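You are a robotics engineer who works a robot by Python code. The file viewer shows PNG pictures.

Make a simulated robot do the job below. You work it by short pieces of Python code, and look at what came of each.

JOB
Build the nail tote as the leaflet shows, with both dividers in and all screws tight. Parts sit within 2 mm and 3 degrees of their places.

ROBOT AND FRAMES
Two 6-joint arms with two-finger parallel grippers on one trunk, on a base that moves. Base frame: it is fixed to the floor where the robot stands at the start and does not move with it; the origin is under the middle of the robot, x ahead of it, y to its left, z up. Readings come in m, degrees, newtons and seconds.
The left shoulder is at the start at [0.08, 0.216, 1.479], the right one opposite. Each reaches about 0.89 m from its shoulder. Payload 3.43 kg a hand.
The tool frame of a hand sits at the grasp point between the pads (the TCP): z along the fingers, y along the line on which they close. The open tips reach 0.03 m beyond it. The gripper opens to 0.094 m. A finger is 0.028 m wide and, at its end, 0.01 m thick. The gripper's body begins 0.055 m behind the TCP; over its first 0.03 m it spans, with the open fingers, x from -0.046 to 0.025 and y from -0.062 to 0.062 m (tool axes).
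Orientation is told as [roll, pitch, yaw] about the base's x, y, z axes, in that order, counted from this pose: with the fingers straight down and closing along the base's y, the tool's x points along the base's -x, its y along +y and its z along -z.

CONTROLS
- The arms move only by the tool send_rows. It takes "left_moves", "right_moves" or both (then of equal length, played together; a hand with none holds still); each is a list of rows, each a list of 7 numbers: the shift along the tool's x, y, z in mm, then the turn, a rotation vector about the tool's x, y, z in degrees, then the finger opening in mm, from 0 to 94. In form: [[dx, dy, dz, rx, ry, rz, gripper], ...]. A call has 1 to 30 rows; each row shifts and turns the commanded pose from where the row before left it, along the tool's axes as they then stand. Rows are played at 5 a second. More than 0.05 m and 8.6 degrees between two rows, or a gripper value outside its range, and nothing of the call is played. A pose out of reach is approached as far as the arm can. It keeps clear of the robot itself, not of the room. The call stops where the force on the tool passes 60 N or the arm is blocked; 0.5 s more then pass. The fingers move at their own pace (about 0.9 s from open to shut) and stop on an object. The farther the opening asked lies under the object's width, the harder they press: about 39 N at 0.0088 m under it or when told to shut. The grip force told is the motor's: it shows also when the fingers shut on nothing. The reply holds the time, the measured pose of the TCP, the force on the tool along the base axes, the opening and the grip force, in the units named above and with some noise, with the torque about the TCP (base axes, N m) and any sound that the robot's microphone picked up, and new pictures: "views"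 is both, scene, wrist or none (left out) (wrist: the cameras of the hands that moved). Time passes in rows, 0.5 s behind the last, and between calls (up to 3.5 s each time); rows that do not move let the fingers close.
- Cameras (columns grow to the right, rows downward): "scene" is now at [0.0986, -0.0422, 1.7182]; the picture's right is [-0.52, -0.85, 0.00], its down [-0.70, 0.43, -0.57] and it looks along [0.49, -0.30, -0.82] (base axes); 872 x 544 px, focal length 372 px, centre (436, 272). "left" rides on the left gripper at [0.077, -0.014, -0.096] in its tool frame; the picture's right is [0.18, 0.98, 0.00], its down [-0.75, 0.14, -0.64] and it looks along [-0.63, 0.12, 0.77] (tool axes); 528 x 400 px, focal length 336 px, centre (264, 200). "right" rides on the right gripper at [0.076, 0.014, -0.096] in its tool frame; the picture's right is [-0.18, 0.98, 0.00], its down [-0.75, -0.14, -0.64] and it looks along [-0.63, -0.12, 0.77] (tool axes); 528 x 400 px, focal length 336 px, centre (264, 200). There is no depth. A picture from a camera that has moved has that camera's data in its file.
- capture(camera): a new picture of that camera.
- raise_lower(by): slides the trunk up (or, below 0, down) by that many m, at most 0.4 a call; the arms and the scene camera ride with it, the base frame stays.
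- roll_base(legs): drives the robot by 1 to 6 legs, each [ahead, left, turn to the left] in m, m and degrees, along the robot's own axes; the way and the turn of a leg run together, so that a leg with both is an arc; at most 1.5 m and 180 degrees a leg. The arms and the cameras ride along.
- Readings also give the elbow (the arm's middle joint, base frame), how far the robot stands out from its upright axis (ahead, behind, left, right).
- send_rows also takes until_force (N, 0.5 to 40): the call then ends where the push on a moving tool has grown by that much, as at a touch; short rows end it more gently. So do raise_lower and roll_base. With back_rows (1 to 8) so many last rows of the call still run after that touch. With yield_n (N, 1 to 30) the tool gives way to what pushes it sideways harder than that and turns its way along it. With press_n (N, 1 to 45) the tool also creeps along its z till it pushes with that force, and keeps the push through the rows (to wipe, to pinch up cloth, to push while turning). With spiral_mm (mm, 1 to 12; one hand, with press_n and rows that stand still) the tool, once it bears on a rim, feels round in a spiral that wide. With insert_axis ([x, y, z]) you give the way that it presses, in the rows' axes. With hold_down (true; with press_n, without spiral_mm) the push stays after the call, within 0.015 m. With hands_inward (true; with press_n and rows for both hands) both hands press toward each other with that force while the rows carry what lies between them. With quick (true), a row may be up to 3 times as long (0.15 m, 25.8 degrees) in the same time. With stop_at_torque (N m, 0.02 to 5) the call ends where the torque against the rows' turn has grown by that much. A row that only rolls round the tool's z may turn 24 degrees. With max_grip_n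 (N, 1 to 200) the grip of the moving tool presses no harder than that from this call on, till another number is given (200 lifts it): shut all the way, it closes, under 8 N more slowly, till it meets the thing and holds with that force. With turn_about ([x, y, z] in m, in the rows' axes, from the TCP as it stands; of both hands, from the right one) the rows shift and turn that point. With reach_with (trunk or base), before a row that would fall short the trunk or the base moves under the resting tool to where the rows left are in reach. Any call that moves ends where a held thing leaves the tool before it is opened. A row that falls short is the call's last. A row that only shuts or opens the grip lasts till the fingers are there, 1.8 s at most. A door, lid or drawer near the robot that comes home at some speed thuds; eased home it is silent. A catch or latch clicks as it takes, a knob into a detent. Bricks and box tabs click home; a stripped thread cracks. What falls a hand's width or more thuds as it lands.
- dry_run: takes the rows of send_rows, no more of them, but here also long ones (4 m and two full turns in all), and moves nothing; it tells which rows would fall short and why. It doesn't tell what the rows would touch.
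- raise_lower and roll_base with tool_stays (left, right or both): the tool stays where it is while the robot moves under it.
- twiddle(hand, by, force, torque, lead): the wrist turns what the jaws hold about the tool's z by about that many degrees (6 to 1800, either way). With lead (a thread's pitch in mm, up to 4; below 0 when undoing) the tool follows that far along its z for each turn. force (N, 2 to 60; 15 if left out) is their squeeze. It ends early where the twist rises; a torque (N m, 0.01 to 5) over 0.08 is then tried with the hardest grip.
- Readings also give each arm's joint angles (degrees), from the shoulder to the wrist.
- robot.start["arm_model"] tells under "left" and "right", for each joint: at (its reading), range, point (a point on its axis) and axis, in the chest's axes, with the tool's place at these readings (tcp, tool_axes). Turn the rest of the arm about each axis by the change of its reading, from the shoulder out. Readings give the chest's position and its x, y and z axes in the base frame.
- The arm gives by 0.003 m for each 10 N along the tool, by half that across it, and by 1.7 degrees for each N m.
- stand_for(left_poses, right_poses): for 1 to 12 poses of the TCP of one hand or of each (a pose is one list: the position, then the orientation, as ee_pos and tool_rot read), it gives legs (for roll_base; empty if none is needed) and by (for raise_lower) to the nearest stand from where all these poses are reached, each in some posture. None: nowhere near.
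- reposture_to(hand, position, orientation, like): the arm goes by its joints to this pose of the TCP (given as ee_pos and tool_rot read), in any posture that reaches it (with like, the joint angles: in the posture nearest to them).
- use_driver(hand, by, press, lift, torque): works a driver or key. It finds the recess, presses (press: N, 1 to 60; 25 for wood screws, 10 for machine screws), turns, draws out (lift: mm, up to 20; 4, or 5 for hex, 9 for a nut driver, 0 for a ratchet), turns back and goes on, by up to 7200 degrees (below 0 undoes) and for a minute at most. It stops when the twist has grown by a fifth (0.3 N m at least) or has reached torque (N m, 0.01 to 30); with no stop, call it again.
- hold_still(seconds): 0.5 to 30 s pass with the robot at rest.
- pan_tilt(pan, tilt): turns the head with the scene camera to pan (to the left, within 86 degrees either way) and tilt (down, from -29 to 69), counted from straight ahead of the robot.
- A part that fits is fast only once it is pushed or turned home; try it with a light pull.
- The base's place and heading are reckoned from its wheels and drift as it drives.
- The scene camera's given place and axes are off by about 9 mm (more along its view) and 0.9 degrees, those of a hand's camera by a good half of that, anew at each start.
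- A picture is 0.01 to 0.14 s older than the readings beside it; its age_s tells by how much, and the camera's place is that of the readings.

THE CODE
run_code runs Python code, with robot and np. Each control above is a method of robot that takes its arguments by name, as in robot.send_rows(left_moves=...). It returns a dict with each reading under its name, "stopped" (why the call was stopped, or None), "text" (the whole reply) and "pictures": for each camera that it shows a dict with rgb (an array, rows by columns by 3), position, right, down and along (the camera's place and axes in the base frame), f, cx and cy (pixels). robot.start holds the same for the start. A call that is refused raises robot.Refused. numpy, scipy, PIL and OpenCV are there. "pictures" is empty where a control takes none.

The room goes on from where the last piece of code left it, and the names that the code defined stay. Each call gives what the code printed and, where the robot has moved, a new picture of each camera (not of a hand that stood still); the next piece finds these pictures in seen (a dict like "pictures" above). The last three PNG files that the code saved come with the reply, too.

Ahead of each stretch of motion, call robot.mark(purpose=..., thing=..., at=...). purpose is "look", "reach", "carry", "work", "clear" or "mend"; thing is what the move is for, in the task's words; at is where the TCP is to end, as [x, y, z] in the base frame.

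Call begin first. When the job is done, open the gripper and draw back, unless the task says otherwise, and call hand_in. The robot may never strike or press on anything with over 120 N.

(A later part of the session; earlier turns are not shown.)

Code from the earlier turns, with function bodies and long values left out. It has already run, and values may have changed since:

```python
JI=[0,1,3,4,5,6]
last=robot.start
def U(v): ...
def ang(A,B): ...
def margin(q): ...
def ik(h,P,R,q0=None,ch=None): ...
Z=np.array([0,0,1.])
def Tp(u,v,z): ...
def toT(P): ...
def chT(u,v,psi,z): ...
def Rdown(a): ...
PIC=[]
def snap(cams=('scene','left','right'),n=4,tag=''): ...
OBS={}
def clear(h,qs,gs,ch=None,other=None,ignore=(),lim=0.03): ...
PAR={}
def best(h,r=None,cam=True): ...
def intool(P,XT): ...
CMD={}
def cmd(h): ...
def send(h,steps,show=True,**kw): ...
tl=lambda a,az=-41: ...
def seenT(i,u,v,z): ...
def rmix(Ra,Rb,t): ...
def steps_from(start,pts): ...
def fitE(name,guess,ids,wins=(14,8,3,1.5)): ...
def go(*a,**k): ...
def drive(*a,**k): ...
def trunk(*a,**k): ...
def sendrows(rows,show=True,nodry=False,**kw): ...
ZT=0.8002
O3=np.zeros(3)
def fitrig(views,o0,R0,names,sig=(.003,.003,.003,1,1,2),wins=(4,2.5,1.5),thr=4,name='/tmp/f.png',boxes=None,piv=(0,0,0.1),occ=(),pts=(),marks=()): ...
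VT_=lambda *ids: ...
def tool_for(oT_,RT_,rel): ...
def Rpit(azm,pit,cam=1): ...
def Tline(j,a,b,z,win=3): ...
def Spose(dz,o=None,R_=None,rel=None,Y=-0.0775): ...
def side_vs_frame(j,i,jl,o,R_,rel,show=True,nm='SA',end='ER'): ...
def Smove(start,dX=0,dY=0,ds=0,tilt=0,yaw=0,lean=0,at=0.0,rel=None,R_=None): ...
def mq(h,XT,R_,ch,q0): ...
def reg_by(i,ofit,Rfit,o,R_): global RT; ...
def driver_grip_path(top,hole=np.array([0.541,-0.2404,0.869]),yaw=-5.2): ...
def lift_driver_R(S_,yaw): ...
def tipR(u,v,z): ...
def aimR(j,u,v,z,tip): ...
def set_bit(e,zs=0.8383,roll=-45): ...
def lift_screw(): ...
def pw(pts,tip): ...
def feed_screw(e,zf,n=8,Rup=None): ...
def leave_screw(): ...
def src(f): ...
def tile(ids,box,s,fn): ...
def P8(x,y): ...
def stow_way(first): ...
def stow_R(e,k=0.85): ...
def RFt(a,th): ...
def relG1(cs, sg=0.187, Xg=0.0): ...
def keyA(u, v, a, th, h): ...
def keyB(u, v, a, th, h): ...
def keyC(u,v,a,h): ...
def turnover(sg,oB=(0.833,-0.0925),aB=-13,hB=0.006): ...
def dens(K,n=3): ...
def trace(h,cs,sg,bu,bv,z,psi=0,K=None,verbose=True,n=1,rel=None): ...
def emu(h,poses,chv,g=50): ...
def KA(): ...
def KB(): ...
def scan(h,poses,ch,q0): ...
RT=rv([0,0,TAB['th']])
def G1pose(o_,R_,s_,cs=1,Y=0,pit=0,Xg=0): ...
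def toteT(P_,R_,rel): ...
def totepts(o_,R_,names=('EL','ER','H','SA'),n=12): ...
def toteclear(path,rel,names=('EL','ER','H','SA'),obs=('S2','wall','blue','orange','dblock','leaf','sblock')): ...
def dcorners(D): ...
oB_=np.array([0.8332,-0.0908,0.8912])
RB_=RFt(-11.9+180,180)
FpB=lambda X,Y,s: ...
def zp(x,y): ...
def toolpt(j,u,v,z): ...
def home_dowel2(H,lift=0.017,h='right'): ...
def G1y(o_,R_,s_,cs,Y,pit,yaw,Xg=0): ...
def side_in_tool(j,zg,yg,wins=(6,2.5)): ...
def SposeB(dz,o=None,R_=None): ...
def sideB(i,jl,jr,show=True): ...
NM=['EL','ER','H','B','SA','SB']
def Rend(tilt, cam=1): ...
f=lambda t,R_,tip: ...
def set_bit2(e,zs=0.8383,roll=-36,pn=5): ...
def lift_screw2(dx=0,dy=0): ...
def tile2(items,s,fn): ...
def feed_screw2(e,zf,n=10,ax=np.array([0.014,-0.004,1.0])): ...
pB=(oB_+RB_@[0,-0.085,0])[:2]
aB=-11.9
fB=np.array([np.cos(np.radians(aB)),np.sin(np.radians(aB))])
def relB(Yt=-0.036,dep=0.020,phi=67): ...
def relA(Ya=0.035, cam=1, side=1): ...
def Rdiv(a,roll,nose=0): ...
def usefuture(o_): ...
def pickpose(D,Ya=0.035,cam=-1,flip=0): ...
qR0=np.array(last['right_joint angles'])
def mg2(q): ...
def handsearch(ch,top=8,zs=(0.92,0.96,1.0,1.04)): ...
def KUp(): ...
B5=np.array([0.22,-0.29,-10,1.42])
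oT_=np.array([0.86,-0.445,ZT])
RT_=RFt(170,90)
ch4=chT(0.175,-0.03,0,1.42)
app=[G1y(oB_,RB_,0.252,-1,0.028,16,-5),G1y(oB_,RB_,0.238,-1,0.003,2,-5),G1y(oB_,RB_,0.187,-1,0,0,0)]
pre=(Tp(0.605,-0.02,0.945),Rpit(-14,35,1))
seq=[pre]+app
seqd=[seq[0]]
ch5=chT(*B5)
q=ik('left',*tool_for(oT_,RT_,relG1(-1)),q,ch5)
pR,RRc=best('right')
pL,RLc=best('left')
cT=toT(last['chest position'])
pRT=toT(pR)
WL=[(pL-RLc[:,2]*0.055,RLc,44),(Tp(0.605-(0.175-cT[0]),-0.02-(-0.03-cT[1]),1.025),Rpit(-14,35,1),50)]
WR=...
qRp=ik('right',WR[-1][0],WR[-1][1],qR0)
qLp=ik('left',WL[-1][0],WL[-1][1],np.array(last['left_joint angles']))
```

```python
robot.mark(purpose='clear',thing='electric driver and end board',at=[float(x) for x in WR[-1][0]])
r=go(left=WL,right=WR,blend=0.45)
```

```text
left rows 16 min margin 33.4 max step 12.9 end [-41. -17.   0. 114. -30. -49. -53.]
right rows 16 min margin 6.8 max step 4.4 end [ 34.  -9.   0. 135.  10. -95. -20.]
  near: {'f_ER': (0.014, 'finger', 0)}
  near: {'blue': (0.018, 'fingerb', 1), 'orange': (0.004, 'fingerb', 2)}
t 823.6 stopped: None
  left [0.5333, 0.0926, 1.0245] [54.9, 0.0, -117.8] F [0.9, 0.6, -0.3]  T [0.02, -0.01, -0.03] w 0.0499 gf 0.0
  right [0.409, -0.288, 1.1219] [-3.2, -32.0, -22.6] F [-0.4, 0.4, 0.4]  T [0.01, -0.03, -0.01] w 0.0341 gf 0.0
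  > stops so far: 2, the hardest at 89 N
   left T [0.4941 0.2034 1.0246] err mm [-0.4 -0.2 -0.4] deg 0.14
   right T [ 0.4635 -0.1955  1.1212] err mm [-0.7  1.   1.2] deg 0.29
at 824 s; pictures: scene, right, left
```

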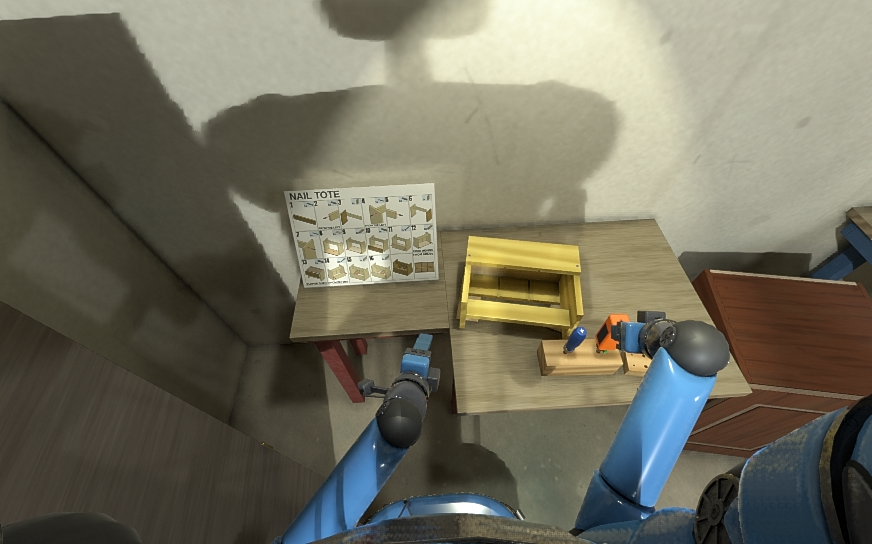

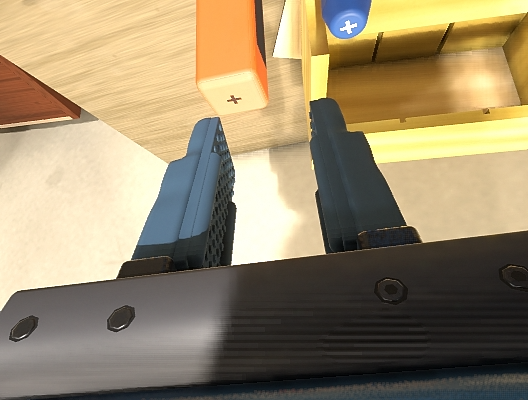

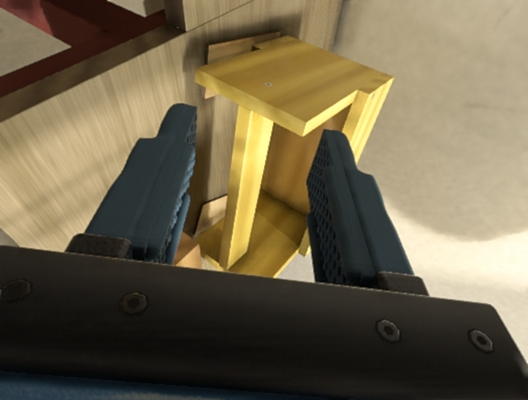

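```python
s=snap(('scene','left','right'),3)
ids=[s[c]['id'] for c in ('scene','left','right')]
o1,R1=fitrig(VT_(ids[0]),oB_,RB_,NM,sig=(.004,.0005,.004,0.3,2,0.3),name='/tmp/a.png',boxes=[(440,220,620,360)])
print(o1,oB_,np.degrees(np.arctan2(R1[1,0],R1[0,0])),np.degrees(np.arctan2(RB_[1,0],RB_[0,0])))
o2,R2=fitrig(VT_(*ids),oB_,RB_,NM,sig=(.004,.0005,.004,0.3,2,0.3),name='/tmp/b.png')
print(o2,np.degrees(np.arctan2(R2[1,0],R2[0,0])))
```

```text
pics {'scene': 414, 'left': 415, 'right': 416}
edges [19] rms 0.32 shift mm/deg [-0.86 -0.01  0.6   0.14 -0.1   0.07] +- [0.26 0.46 0.41 0.19 0.17 0.18]
[ 0.8328 -0.09    0.8914] [ 0.8332 -0.0908  0.8912] -102.00485134968702 -101.9
edges [19, 24, 13] rms 1.32 shift mm/deg [ 0.03 -0.84  0.16  0.07 -0.23 -0.05] +- [0.11 0.13 0.19 0.08 0.05 0.04]
[ 0.833  -0.0912  0.8905] -102.13313394392446
at 824 s; pictures: a.png, b.png
```

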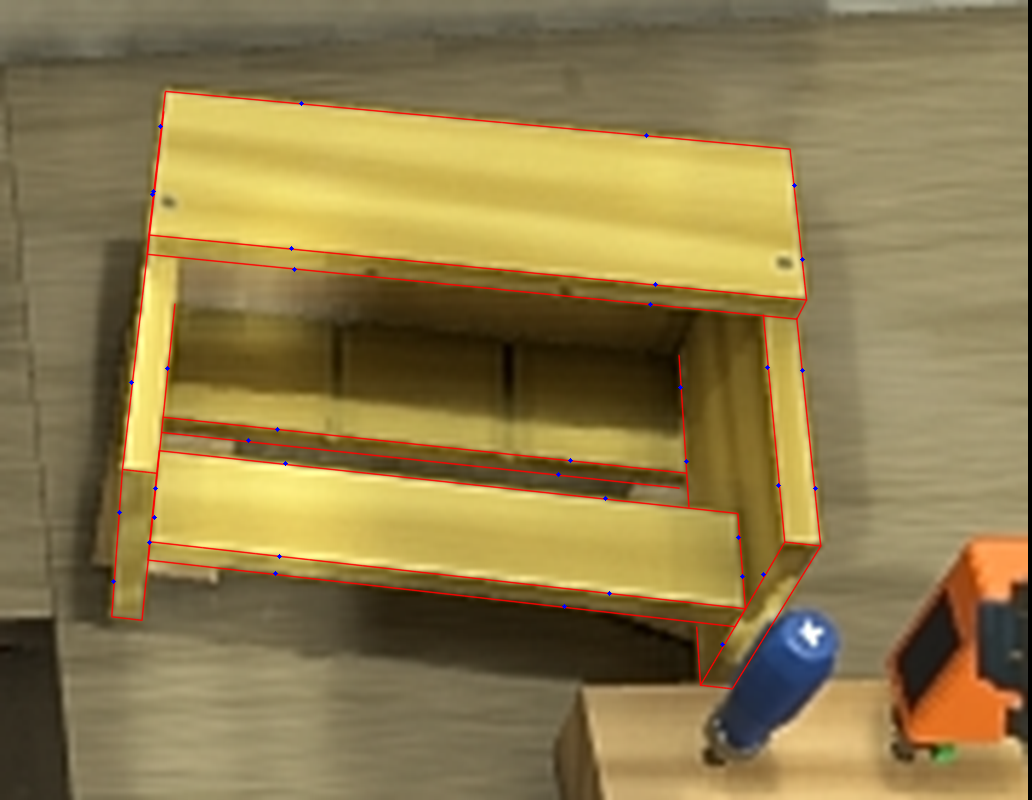

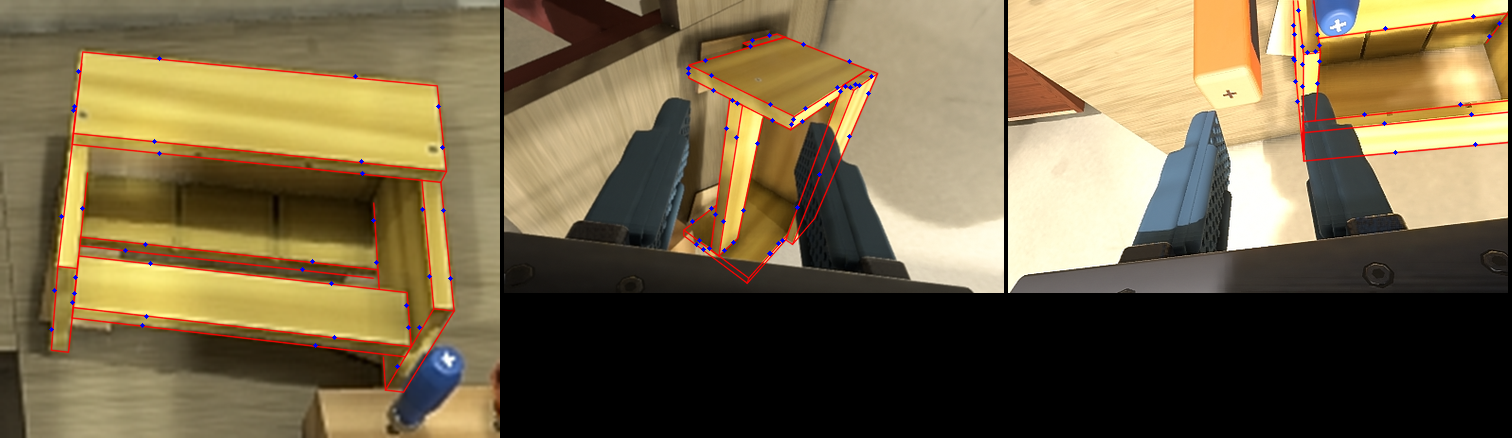

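```python
robot.mark(purpose='reach',thing='handle of the tote',at=[float(x) for x in Tp(0.605,-0.02,0.945)])
r=drive(0.175,-0.03,0)
s=snap(('scene',),3); i0=s['scene']['id']
o1,R1=fitrig(VT_(i0),oB_,RB_,NM,sig=(.008,.0005,.008,0.3,2,0.3),wins=(7,4,2.5,1.5),name='/tmp/a.png')
reg_by(i0,o1,R1,oB_,RB_)
print(toT(best('left')[0]),toT(last['chest position']))
```

```text
t 825.6 stopped: None
  left [0.5888, -0.136, 1.0254] [55.1, -0.3, -117.1] F [0.8, 0.6, -0.9]  T [-0.01, -0.01, -0.03] w 0.0499 gf 0.1
  right [0.4706, -0.518, 1.123] [-3.4, -32.0, -21.9] F [-0.6, -0.2, 0.3]  T [-0.06, 0.0, -0.02] w 0.0341 gf 0.0
  > stops so far: 2, the hardest at 89 N
base [ 0.172  -0.0169  1.5005] 0.25328295817584134
pics {'scene': 417}
edges [19] rms 0.31 shift mm/deg [-1.09  0.01 -1.45  0.09 -0.02  0.02] +- [0.24 0.46 0.34 0.19 0.15 0.17]
st18 [-0.0019 -0.0128  0.1533] -> [-0.0036 -0.0138  0.1685] res 0.18
[ 0.6009 -0.0054  1.0251] [ 0.1704 -0.0178  1.5005]
at 826 s; pictures: scene, right, left, a.png
```

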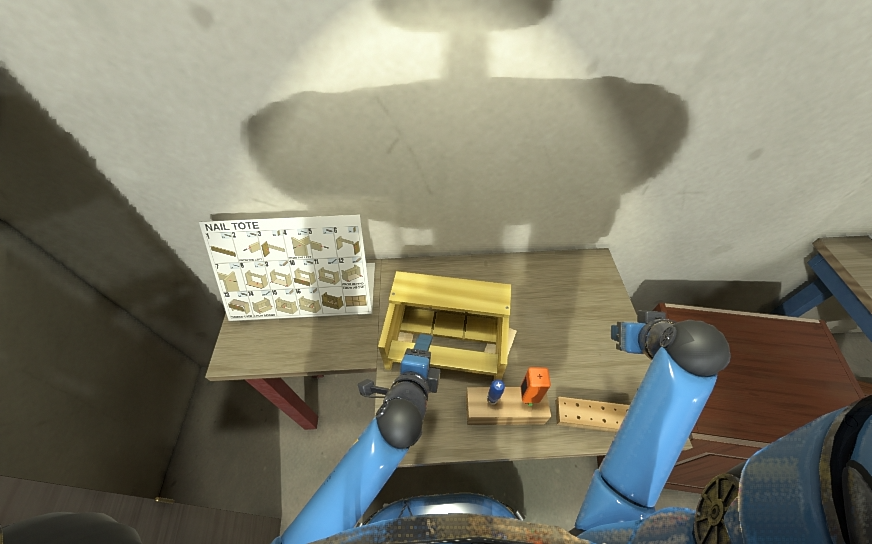

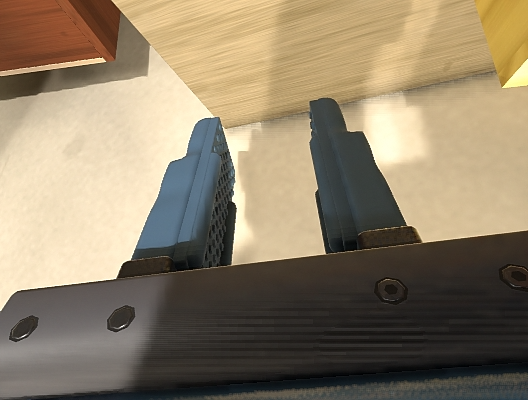

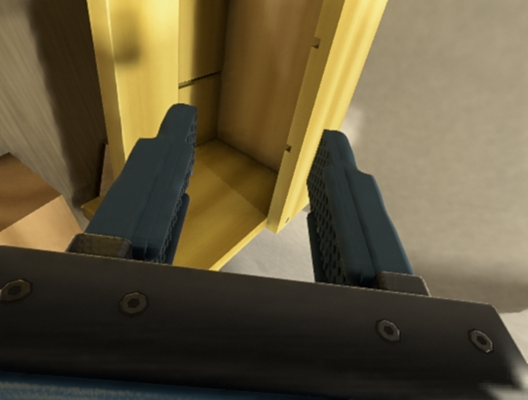

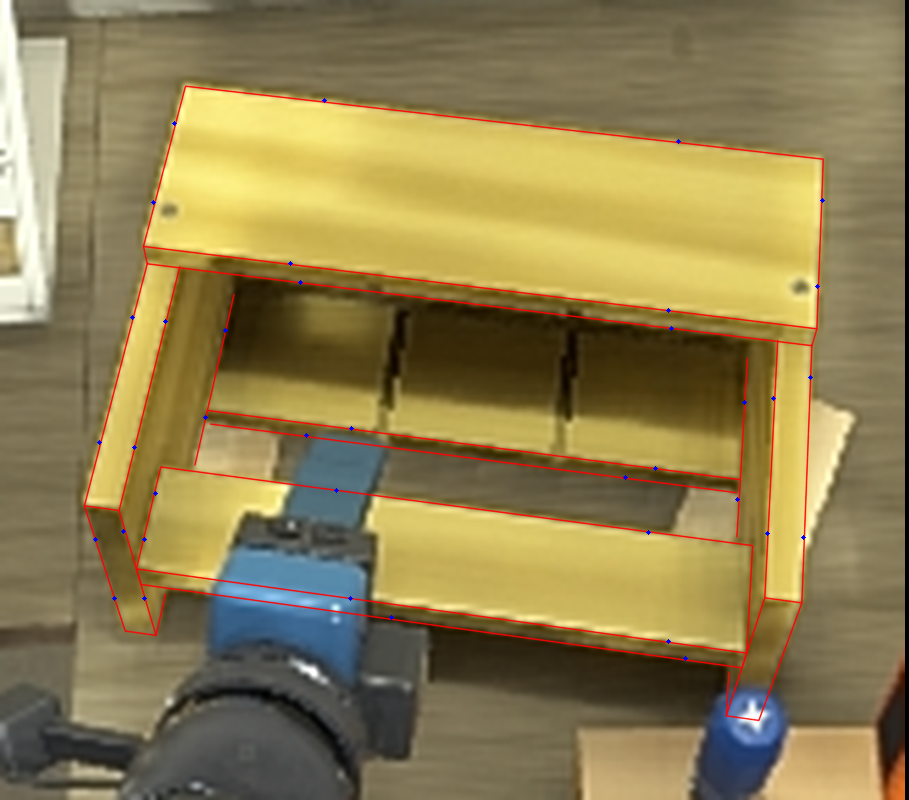

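```python
cT=toT(last['chest position']); ch=chT(cT[0],cT[1],0.25,1.42)
qLn=np.array(last['left_joint angles']); print(clear('left',[qLn],[50],ch,lim=0.04),clear('right',[np.array(last['right_joint angles'])],[34],ch,lim=0.05))
r=trunk(-0.08)
app=[G1y(oB_,RB_,0.252,-1,0.028,16,-5),G1y(oB_,RB_,0.238,-1,0.003,2,-5),G1y(oB_,RB_,0.187,-1,0,0,0)]
p=go(left=[a+(50,) for a in app],blend=0.4,speed=0.7,dry=True)
```

```text
{'f_H': (0.029, 'finger', 0)} {}
t 827.1 stopped: None
  left [0.5892, -0.1397, 0.945] [54.9, -0.2, -117.1] F [0.5, -0.5, -1.1]  T [0.0, -0.02, -0.01] w 0.0499 gf 0.0
  right [0.4709, -0.5238, 1.0412] [-3.1, -31.9, -21.9] F [0.7, -0.7, -0.4]  T [0.04, -0.04, 0.01] w 0.0341 gf 0.0
  > stops so far: 2, the hardest at 89 N
chest [ 0.1737 -0.0236  1.419 ]
left rows 9 min margin 34.8 max step 16.8 end [ -46.   -4.    0.   70. -122.  -41.   39.]
  near: {'f_H': (0.01, 'fingerb', 7), 'table': (0.028, 'body', 8), 'dblock': (0.019, 'body', 8)}
every row is in reach
at 827 s; pictures: scene, right, left
```

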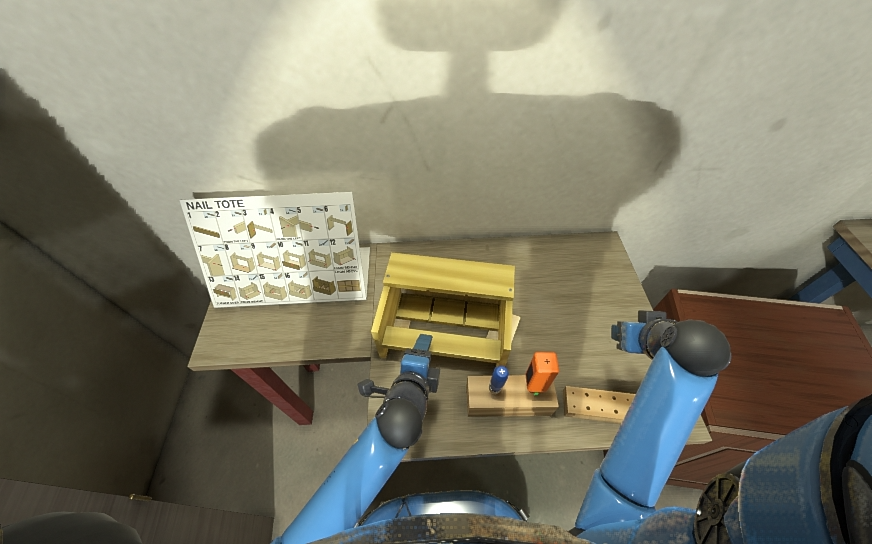

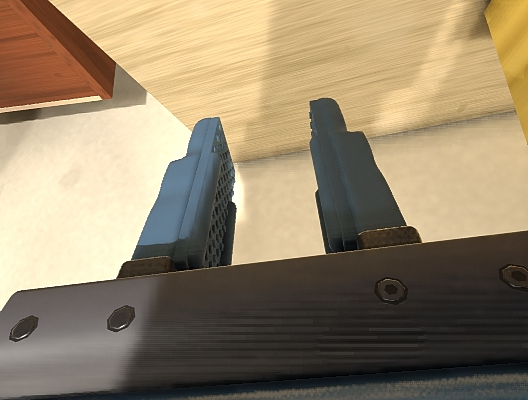

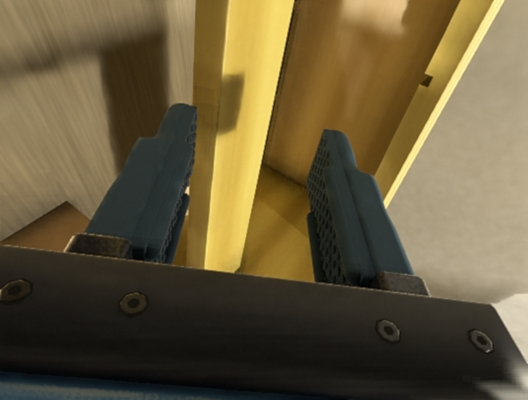

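```python
s=snap(('scene','left'),3); i0,j0=s['scene']['id'],s['left']['id']
o1,R1=fitrig(VT_(i0),oB_,RB_,NM,sig=(.004,.0005,.004,0.3,2,0.3),name=None)
o2,R2=fitrig(VT_(j0),oB_,RB_,NM,sig=(.004,.004,.004,0.3,0.5,0.3),name='/tmp/a.png')
print(o1,o2)
hand=lambda o_,R_:o_+R_@[0,0,0.185]
print(hand(o1,R1),hand(o2,R2),hand(oB_,RB_))
```

```text
pics {'scene': 418, 'left': 419}
edges [20] rms 0.34 shift mm/deg [-0.   -0.05 -0.15  0.13 -0.02 -0.01] +- [0.22 0.44 0.32 0.18 0.13 0.16]
edges [6] rms 0.81 shift mm/deg [ 0.   -0.29 -2.48  0.46 -0.06 -0.07] +- [4.   0.14 0.42 0.12 0.2  0.11]
[ 0.8333 -0.0909  0.8914] [ 0.8356 -0.0914  0.8917]
[ 0.6523 -0.0527  0.8909] [ 0.6546 -0.0531  0.8902] [ 0.6522 -0.0527  0.8912]
at 827 s; pictures: a.png
```

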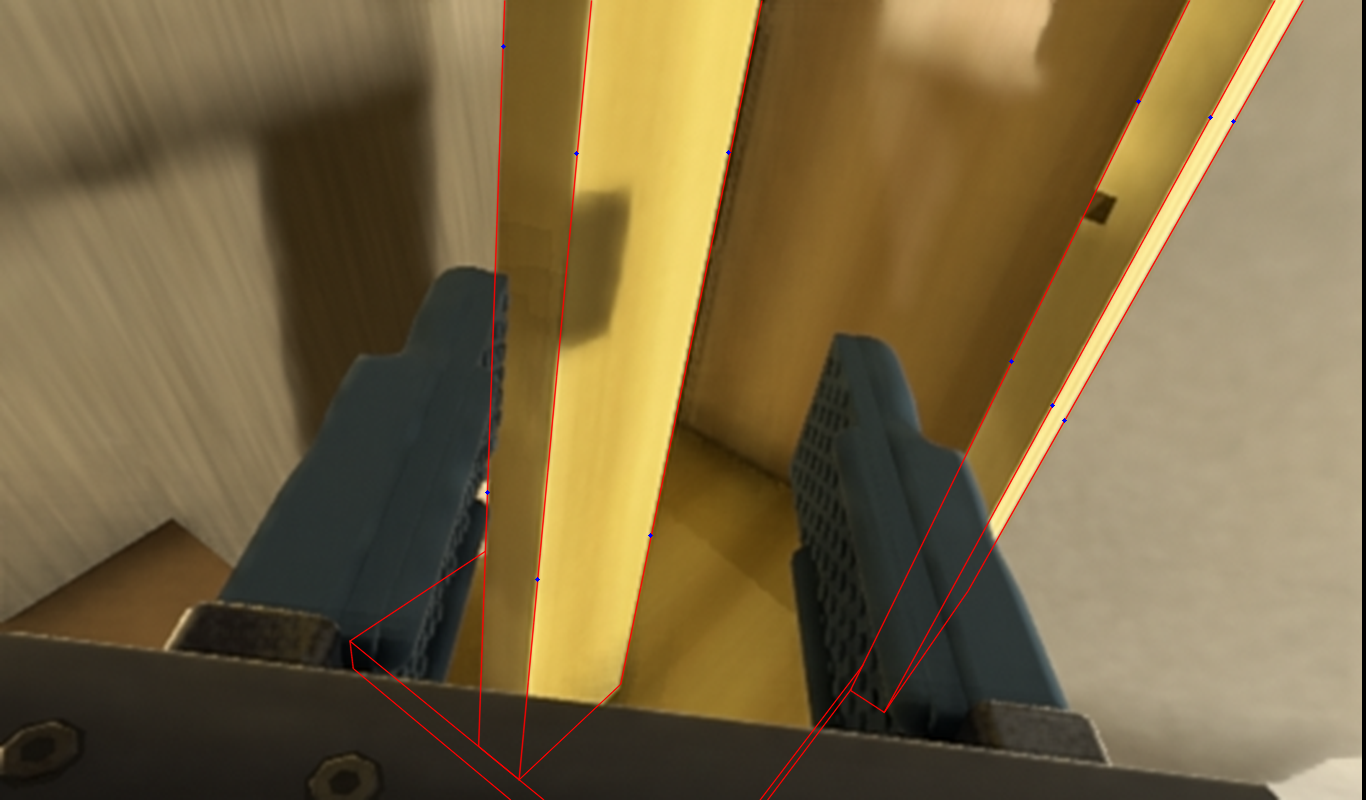

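```python
app=[G1y(oB_,RB_,0.252,-1,0.028,16,-5),G1y(oB_,RB_,0.238,-1,0.003,2,-5),G1y(oB_+[0.001,0,-0.0005],RB_,0.187,-1,0,0,0)]
robot.mark(purpose='reach',thing='handle of the tote',at=[float(x) for x in app[-1][0]])
r=go(left=[a+(50,) for a in app],blend=0.4,speed=0.6)
s=snap(('scene','left'),3); i0,j0=s['scene']['id'],s['left']['id']
o2,R2=fitrig(VT_(j0),oB_,RB_,NM,sig=(.004,.004,.004,0.3,0.5,0.3),name='/tmp/a.png')
print(hand(o2,R2),intool(PIC[j0],hand(o2,R2)))
```

```text
left rows 10 min margin 34.6 max step 15.2 end [ -46.   -4.    0.   70. -122.  -41.   39.]
  near: {'f_H': (0.011, 'fingerb', 9), 'dblock': (0.019, 'body', 9), 'table': (0.027, 'body', 9)}
t 829.6 stopped: None
  left [0.627, -0.1923, 0.891] [90.2, -0.2, -115.6] F [0.1, 0.6, -0.6]  T [0.01, 0.04, 0.0] w 0.0499 gf 0.1
  right [0.4711, -0.5234, 1.0408] [-3.1, -31.9, -21.9] F [-0.6, 0.2, 0.0]  T [0.02, 0.04, 0.01] w 0.0341 gf 0.1
  > stops so far: 2, the hardest at 89 N
   left T [ 0.6507 -0.0512  0.8903] err mm [-0.3  1.1 -0.4] deg 0.21
pics {'scene': 420, 'left': 421}
edges [7] rms 1.38 shift mm/deg [-2.13 -0.66 -1.88  0.06  0.2  -0.05] +- [1.02 0.06 0.17 0.04 0.25 0.1 ]
[ 0.6544 -0.0513  0.8905] [ 0.0007 -0.0001  0.0024]
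at 830 s; pictures: scene, left, a.png
```

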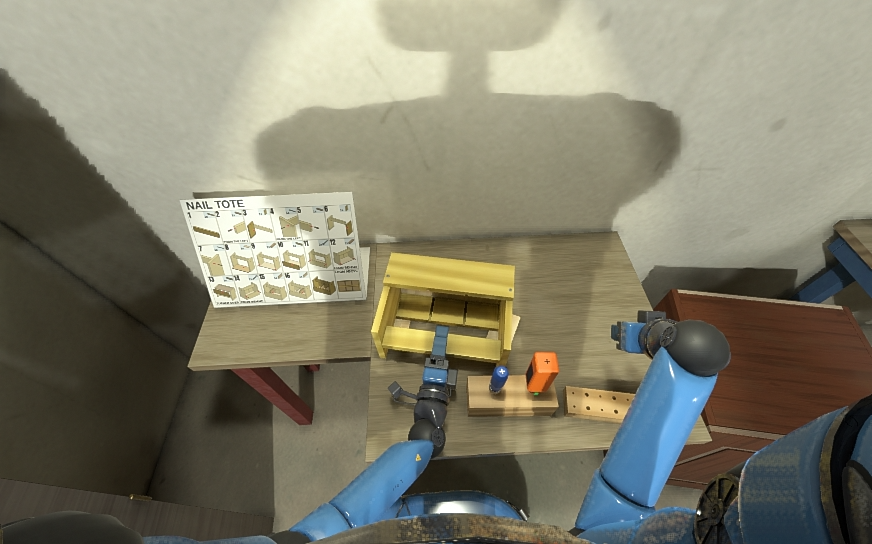

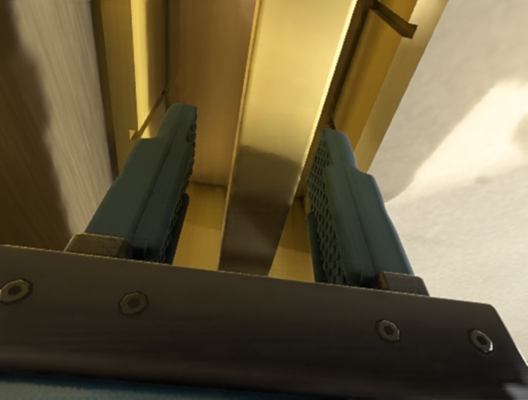

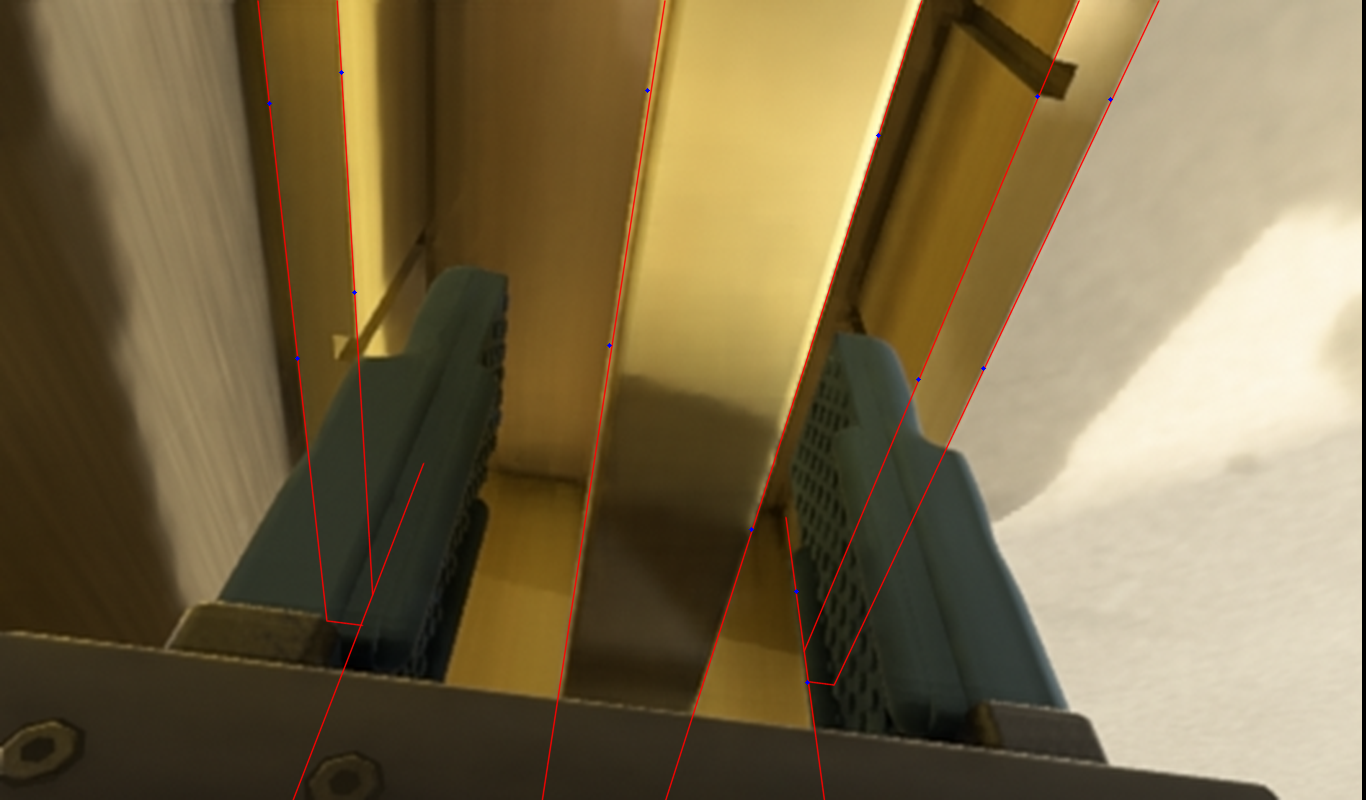

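```python
r=send('left',[(O3,O3,0)],max_grip_n=200)
CMD.clear(); p,R=best('left')
relL=(R.T@(Tp(*(oB_+[0.001,0,0]))-p),R.T@RT@RB_); print(relL[0],relG1(-1)[0],ang(relL[1],relG1(-1)[1]))
def KUp():
    K=[keyB(*(pB+fB*du),aB+180+da,th,h) for th,du,h,da in ((180,0,0.006,0),(171,0,0.0045,0),(162,0,0.003,0),(150,0,0.002,0),(135,0,0.003,0),(122,-0.003,0.010,0),(112,-0.028,0.022,2),(101,-0.06,0.028,6))]
    K.append(keyC(0.828,-0.068,180,0.03)); return K
WU=[tool_for(o_+[0.001,0,0],R_,relL)+(0,) for o_,R_ in dens(KUp(),2)[1:]]
ign=[k for k in OBS if k.startswith('f_')]
pp=go(left=WU,speed=0.65,blend=0.3,dry=True,ignore=ign)
toteclear(pp['left'][::2],relL,NM)
```

```text
t 830.6 stopped: None
  left [0.627, -0.1923, 0.8908] [90.1, -0.2, -115.5] F [0.2, 0.6, 0.1] [-0.01, 0.02, 0.29] T [0.03, 0.04, 0.01] w 0.0218 gf 39.0
  right [0.4711, -0.5235, 1.0408] [-3.1, -31.9, -21.9] F [0.3, 0.6, -0.2] [0.56, 0.33, -0.15] T [0.02, 0.0, 0.01] w 0.0341 gf 0.1
  > stops so far: 2, the hardest at 89 N
[-0.0014  0.0007  0.1877] [0.    0.    0.187] 0.1979352142535711
left rows 19 min margin 19.7 max step 20.2 end [-25.  53.   0.  42.  -0. -95. -66.]
  near: {'dblock': (0.02, 'body', 1)}
every row is in reach
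pitch 177 az -192 low 5.3 {'blue': 43, 'orange': 46, 'dblock': 18}
pitch 167 az -192 low 3.5 {'dblock': 25}
pitch 157 az -192 low 2.1 {'dblock': 48}
pitch 146 az -192 low 1.6 {}
pitch 136 az -192 low 2.6 {}
pitch 126 az -192 low 7.4 {'wall': 47}
pitch 116 az -191 low 17.1 {}
pitch 106 az -188 low 24.8 {}
pitch 97 az -184 low 28.2 {}
pitch 90 az -180 low 30.0 {}
at 831 s; pictures: scene, left
```

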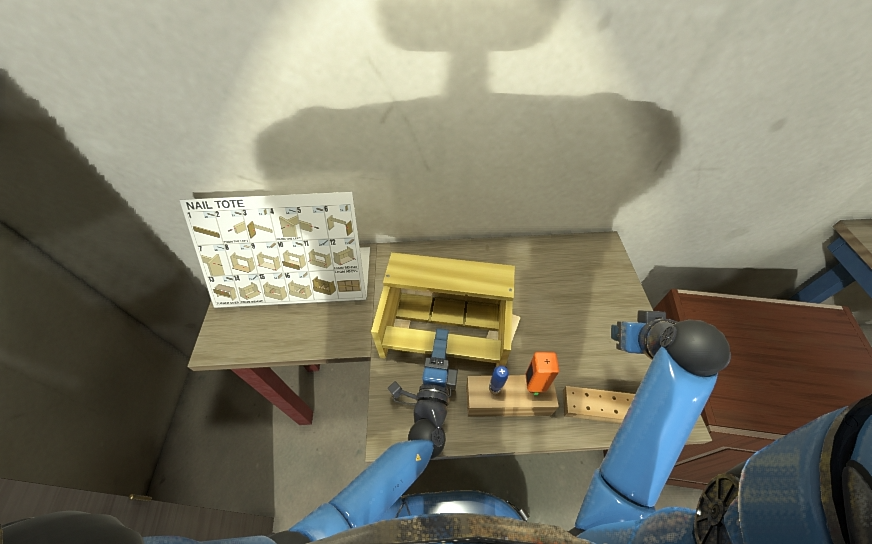

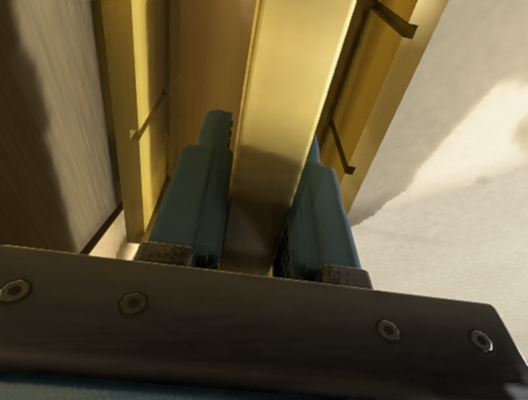

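```python
robot.mark(purpose='carry',thing='tote, stood upright',at=[float(x) for x in WU[-1][0]])
r=go(left=WU,speed=0.52,blend=0.3,ignore=ign)
s=snap(('scene','left'),3); i0,j0=s['scene']['id'],s['left']['id']
p,R=best('left'); oh,Rh=toteT(p,R,relL); print(oh)
o1,R1=fitrig(VT_(i0),oh,Rh,NM,sig=(.004,.004,.004,1.5,1.5,1.5),name='/tmp/a.png'); print(o1,R1.round(3))
```

```text
left rows 23 min margin 19.6 max step 16.7 end [-25.  53.   0.  42.  -0. -95. -66.]
  near: {'dblock': (0.019, 'body', 1)}
t 835.8 stopped: None
  left [0.7971, -0.2511, 1.016] [0.6, 0.2, -104.0] F [0.6, -0.3, -11.0]  T [0.0, 0.02, -0.01] w 0.0218 gf 38.9
  right [0.473, -0.5223, 1.0405] [-3.1, -31.8, -21.9] F [0.6, -0.6, -0.2]  T [-0.02, 0.0, -0.04] w 0.0341 gf 0.0
  > stops so far: 2, the hardest at 89 N
   left T [ 0.8301 -0.0684  1.0168] err mm [ 1.8 -1.8 -1.1] deg 0.62
pics {'scene': 422, 'left': 423}
[ 0.8327 -0.0693  0.8291]
edges [14] rms 0.30 shift mm/deg [-0.97 -0.78  0.48 -0.01  0.34  0.08] +- [0.48 0.8  1.27 0.33 0.35 0.27]
[ 0.832  -0.0677  0.8295] [[-0.005  1.    -0.009]
 [-1.    -0.005 -0.006]
 [-0.006  0.008  1.   ]]
at 836 s; pictures: scene, left, a.png
```

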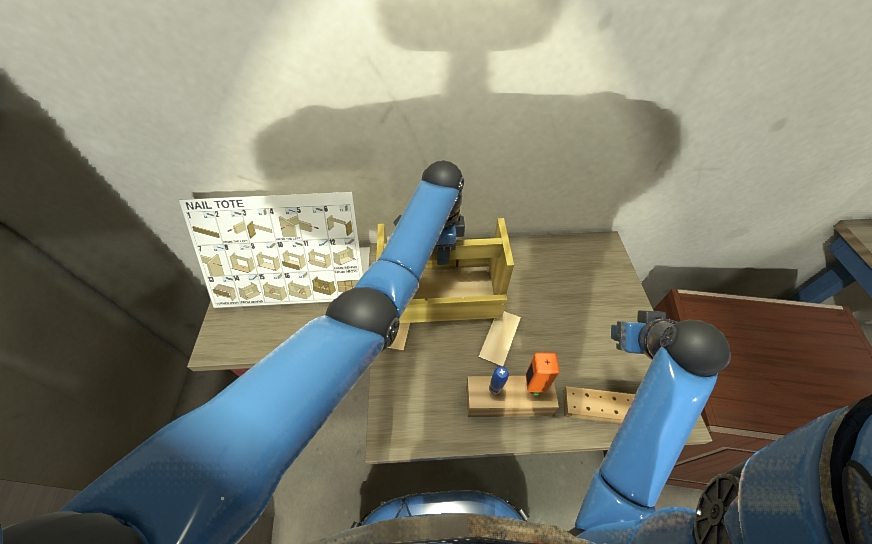

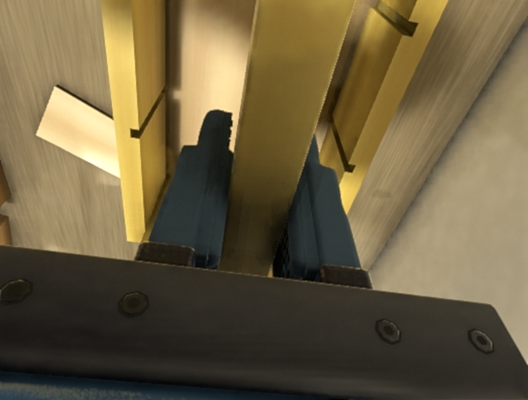

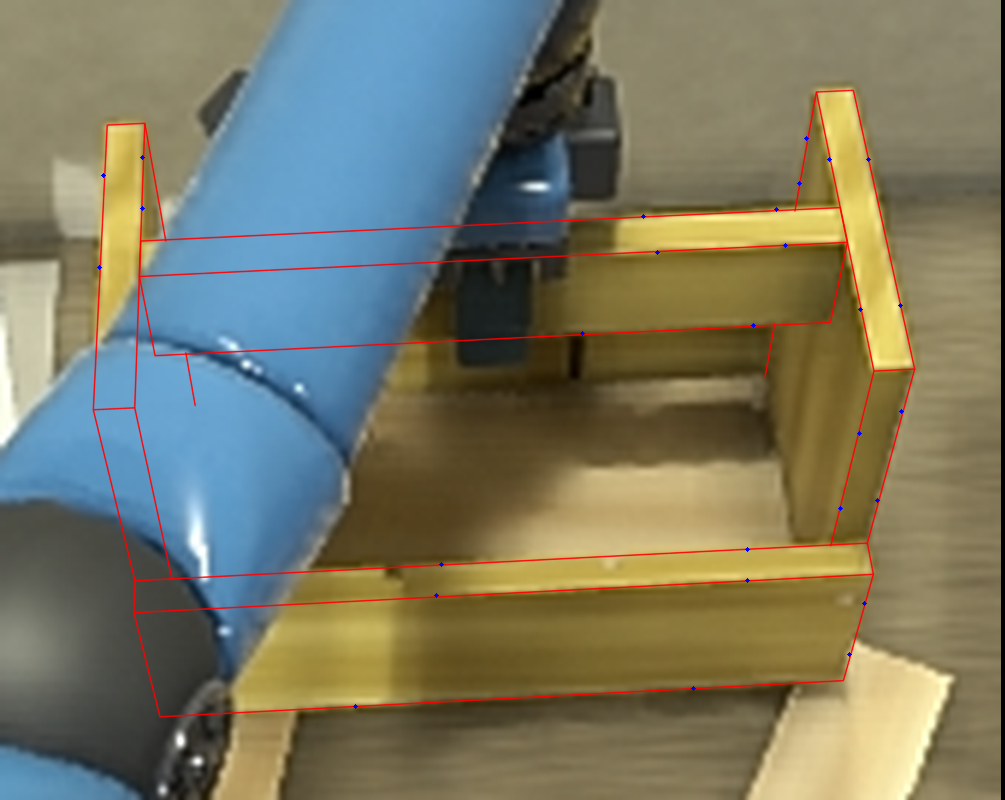

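```python
for k in [k for k in OBS if k.startswith('f_')]: OBS.pop(k)
fD=fitE('Dtmp',PAR['DsR'],[i0]).copy(); print('DsR',fD,PAR['DsR'])
robot.mark(purpose='carry',thing='tote, to a clear spot on the table',at=[float(x) for x in Tp(0.86,-0.445,1.017)])
r=drive(0.22,-0.293,-10)
s=snap(('scene','left'),3); i0,j0=s['scene']['id'],s['left']['id']
p,R=best('left'); oh,Rh=toteT(p,R,relL); print(oh,np.degrees(np.arctan2(Rh[1,0],Rh[0,0])))
```

```text
rms 0.14
Dtmp [  0.7053  -0.2089 -27.6739] +- [0.0004 0.0004 0.4758]
DsR [  0.7053  -0.2089 -27.6739] [  0.7085  -0.2068 -28.    ]
t 838.2 stopped: None
  left [0.7297, -0.6308, 1.0161] [0.0, 0.3, -114.5] F [0.6, -0.3, -12.3]  T [-0.01, 0.03, 0.01] w 0.0218 gf 39.3
  right [0.3621, -0.8394, 1.0403] [-3.0, -31.8, -32.6] F [-0.1, -0.1, -1.1]  T [-0.03, -0.02, 0.01] w 0.0341 gf 0.1
  > stops so far: 2, the hardest at 89 N
base [ 0.2202 -0.2932  1.4201] -9.931469887543503
pics {'scene': 424, 'left': 425}
[ 0.8552 -0.4533  0.8286] -100.81592102741179
at 839 s; pictures: scene, right, left
```

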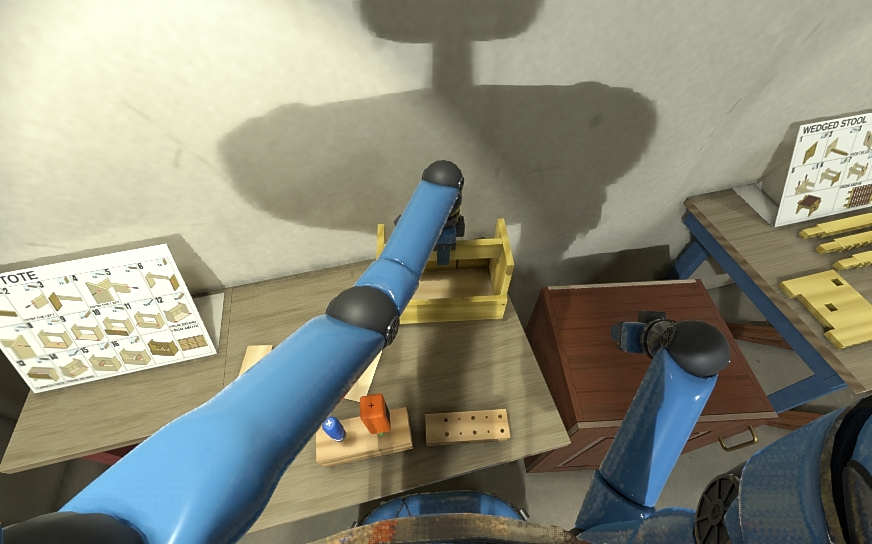

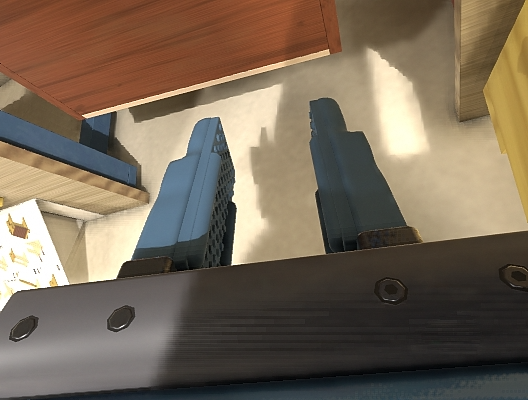

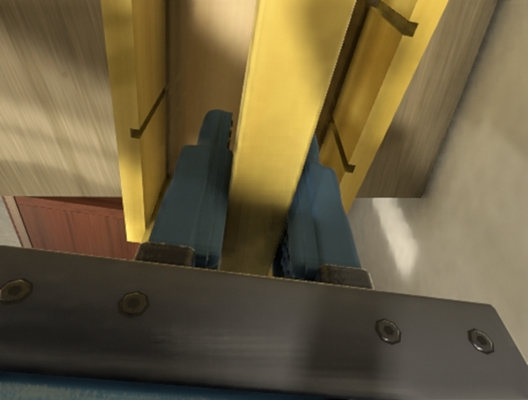

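```python
print(seenT(j0,20,196,ZT),seenT(j0,120,196.5,ZT),seenT(j0,415,198,ZT))
print(seenT(i0,570,442,ZT),seenT(i0,513,305,ZT))
for o_ in (oh,np.array([0.858,-0.44,ZT])):
    print([ (o_+RFt(170,90)@[x,y,0])[:2].round(3) for x in (-.15,.15) for y in (-.085,.085)])
print(dcorners(fD))
```

```text
[ 0.5639 -0.6306  0.8002] [ 0.6841 -0.6311  0.8002] [ 1.0374 -0.6324  0.8002]
[ 0.4315 -0.6291  0.8002] [ 0.7913 -0.6325  0.8002]
[array([ 0.797, -0.291]), array([ 0.965, -0.32 ]), array([ 0.745, -0.586]), array([ 0.913, -0.616])]
[array([ 0.8  , -0.278]), array([ 0.968, -0.307]), array([ 0.748, -0.573]), array([ 0.916, -0.602])]
[[ 0.6537 -0.1458]
 [ 0.624  -0.2024]
 [ 0.7866 -0.2154]
 [ 0.7569 -0.2721]]
at 839 s; pictures: none, as the robot has not moved
```

```python
oT_=np.array([0.858,-0.443,ZT]); RT_=RFt(170,90)
Pa,Ra=tool_for(oT_+[0,0,0.009],RT_,relL); print(ik('left',Pa-Z*0.015,Ra,np.array(last['left_joint angles'])).round(0))
CMD.clear(); st=cmd('left')
pts=[(st[0]+(Pa-st[0])*0.5,rmix(st[1],Ra,0.5),0),(Pa,Ra,0)]+[(Pa-Z*0.003*k,Ra,0) for k in range(1,7)]
robot.mark(purpose='carry',thing='tote, set down upright',at=[float(x) for x in Pa-Z*0.009])
r=send('left',steps_from(st,pts),until_force=9)
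p,R=best('left'); oh,Rh=toteT(p,R,relL); print(oh,Rh.round(3))
```

```text
[-24.  52.   0.  37.  -0. -89. -66.]
t 841.6 stopped: stopped in row 8 (left hand): the force on the tool changed by as much as was asked; the commanded pose now lies on the row's line, as far along as the tool got
  left [0.7349, -0.6189, 0.9882] [0.0, -0.1, -114.0] F [0.4, 0.0, -8.8]  T [-0.27, -0.08, 0.0] w 0.0218 gf 38.2
  right [0.3623, -0.8372, 1.041] [-3.1, -32.0, -32.5] F [-0.3, 0.5, -0.4]  T [0.0, -0.01, 0.0] w 0.0341 gf 0.0
  > stops so far: 2, the hardest at 89 N
  > stopped in row 8 (left hand): the force on the tool changed by as much as was asked; the commanded pose now lies on the row's line, as far along as the tool got
[ 0.8579 -0.4421  0.7992] [[-0.179  0.984  0.003]
 [-0.984 -0.179  0.004]
 [ 0.004 -0.002  1.   ]]
at 842 s; pictures: scene, left
```

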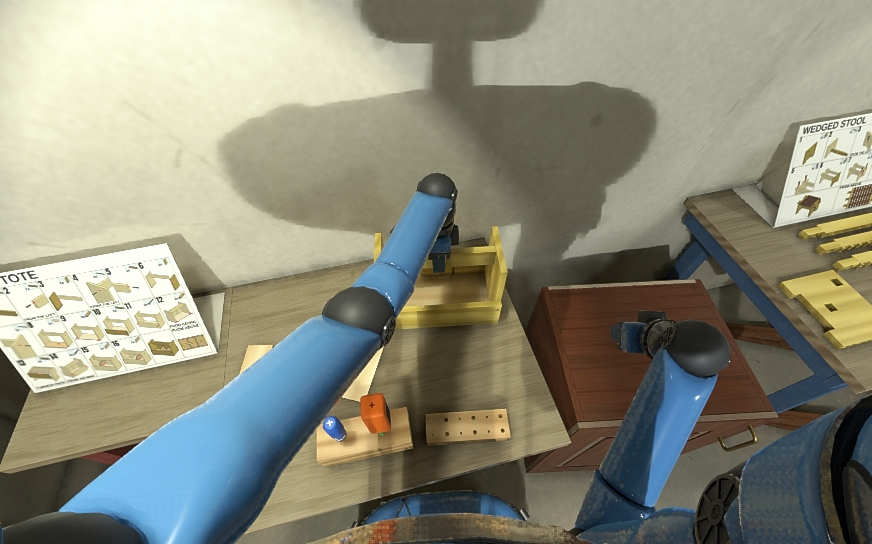

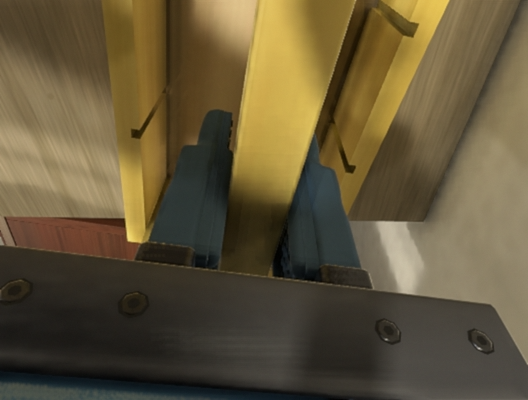

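```python
robot.mark(purpose='clear',thing='tote handle',at=[float(x) for x in p+Z*0.07])
r=send('left',[(-Z*0.0015,O3,0),(O3,O3,56)])
s=snap(('scene','left'),3); iS1,jS1=s['scene']['id'],s['left']['id']
r=trunk(0.07)
s=snap(('scene','left','right'),4); iS2,jS2,kS2=s['scene']['id'],s['left']['id'],s['right']['id']
o1,R1=fitrig(VT_(iS2),oT_,RT_,NM,sig=(.004,.004,.0005,0.2,0.2,2),name='/tmp/a.png'); print(o1,np.degrees(np.arctan2(R1[1,0],R1[0,0])))
o2,R2=fitrig(VT_(jS2),oT_,RT_,NM,sig=(.004,.004,.002,0.3,0.3,2),name='/tmp/b.png'); print(o2,np.degrees(np.arctan2(R2[1,0],R2[0,0])))
```

```text
t 842.6 stopped: None
  left [0.7357, -0.619, 0.9858] [0.2, -0.1, -113.8] F [-0.2, -0.4, -0.1]  T [-0.03, 0.01, 0.0] w 0.0558 gf 0.0
  right [0.362, -0.8372, 1.041] [-3.1, -32.0, -32.5] F [-0.2, 0.0, -0.3]  T [0.01, -0.03, 0.02] w 0.0341 gf 0.0
  > stops so far: 2, the hardest at 89 N
pics {'scene': 426, 'left': 427}
t 844.0 stopped: None
  left [0.7357, -0.6179, 1.0556] [0.2, -0.1, -113.7] F [-0.9, 0.2, 1.1]  T [0.0, 0.02, 0.02] w 0.0558 gf 0.0
  right [0.362, -0.8379, 1.1104] [-3.1, -32.0, -32.5] F [0.4, -0.6, 0.9]  T [-0.02, -0.04, 0.02] w 0.0341 gf 0.0
  > stops so far: 2, the hardest at 89 N
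chest [ 0.2194 -0.2905  1.4907]
pics {'scene': 428, 'left': 429, 'right': 430}
edges [12] rms 0.33 shift mm/deg [-1.83  0.19 -0.    0.01 -0.01 -0.17] +- [0.37 0.44 0.49 0.17 0.18 0.22]
[ 0.8585 -0.4412  0.8002] -100.16545209763238
edges [8] rms 1.62 shift mm/deg [-2.54  0.73 -1.36  0.06 -0.03 -0.06] +- [0.84 0.08 0.32 0.06 0.26 0.09]
[ 0.8593 -0.4407  0.7988] -100.06212125570966
at 844 s; pictures: scene, right, left, a.png, b.png
```

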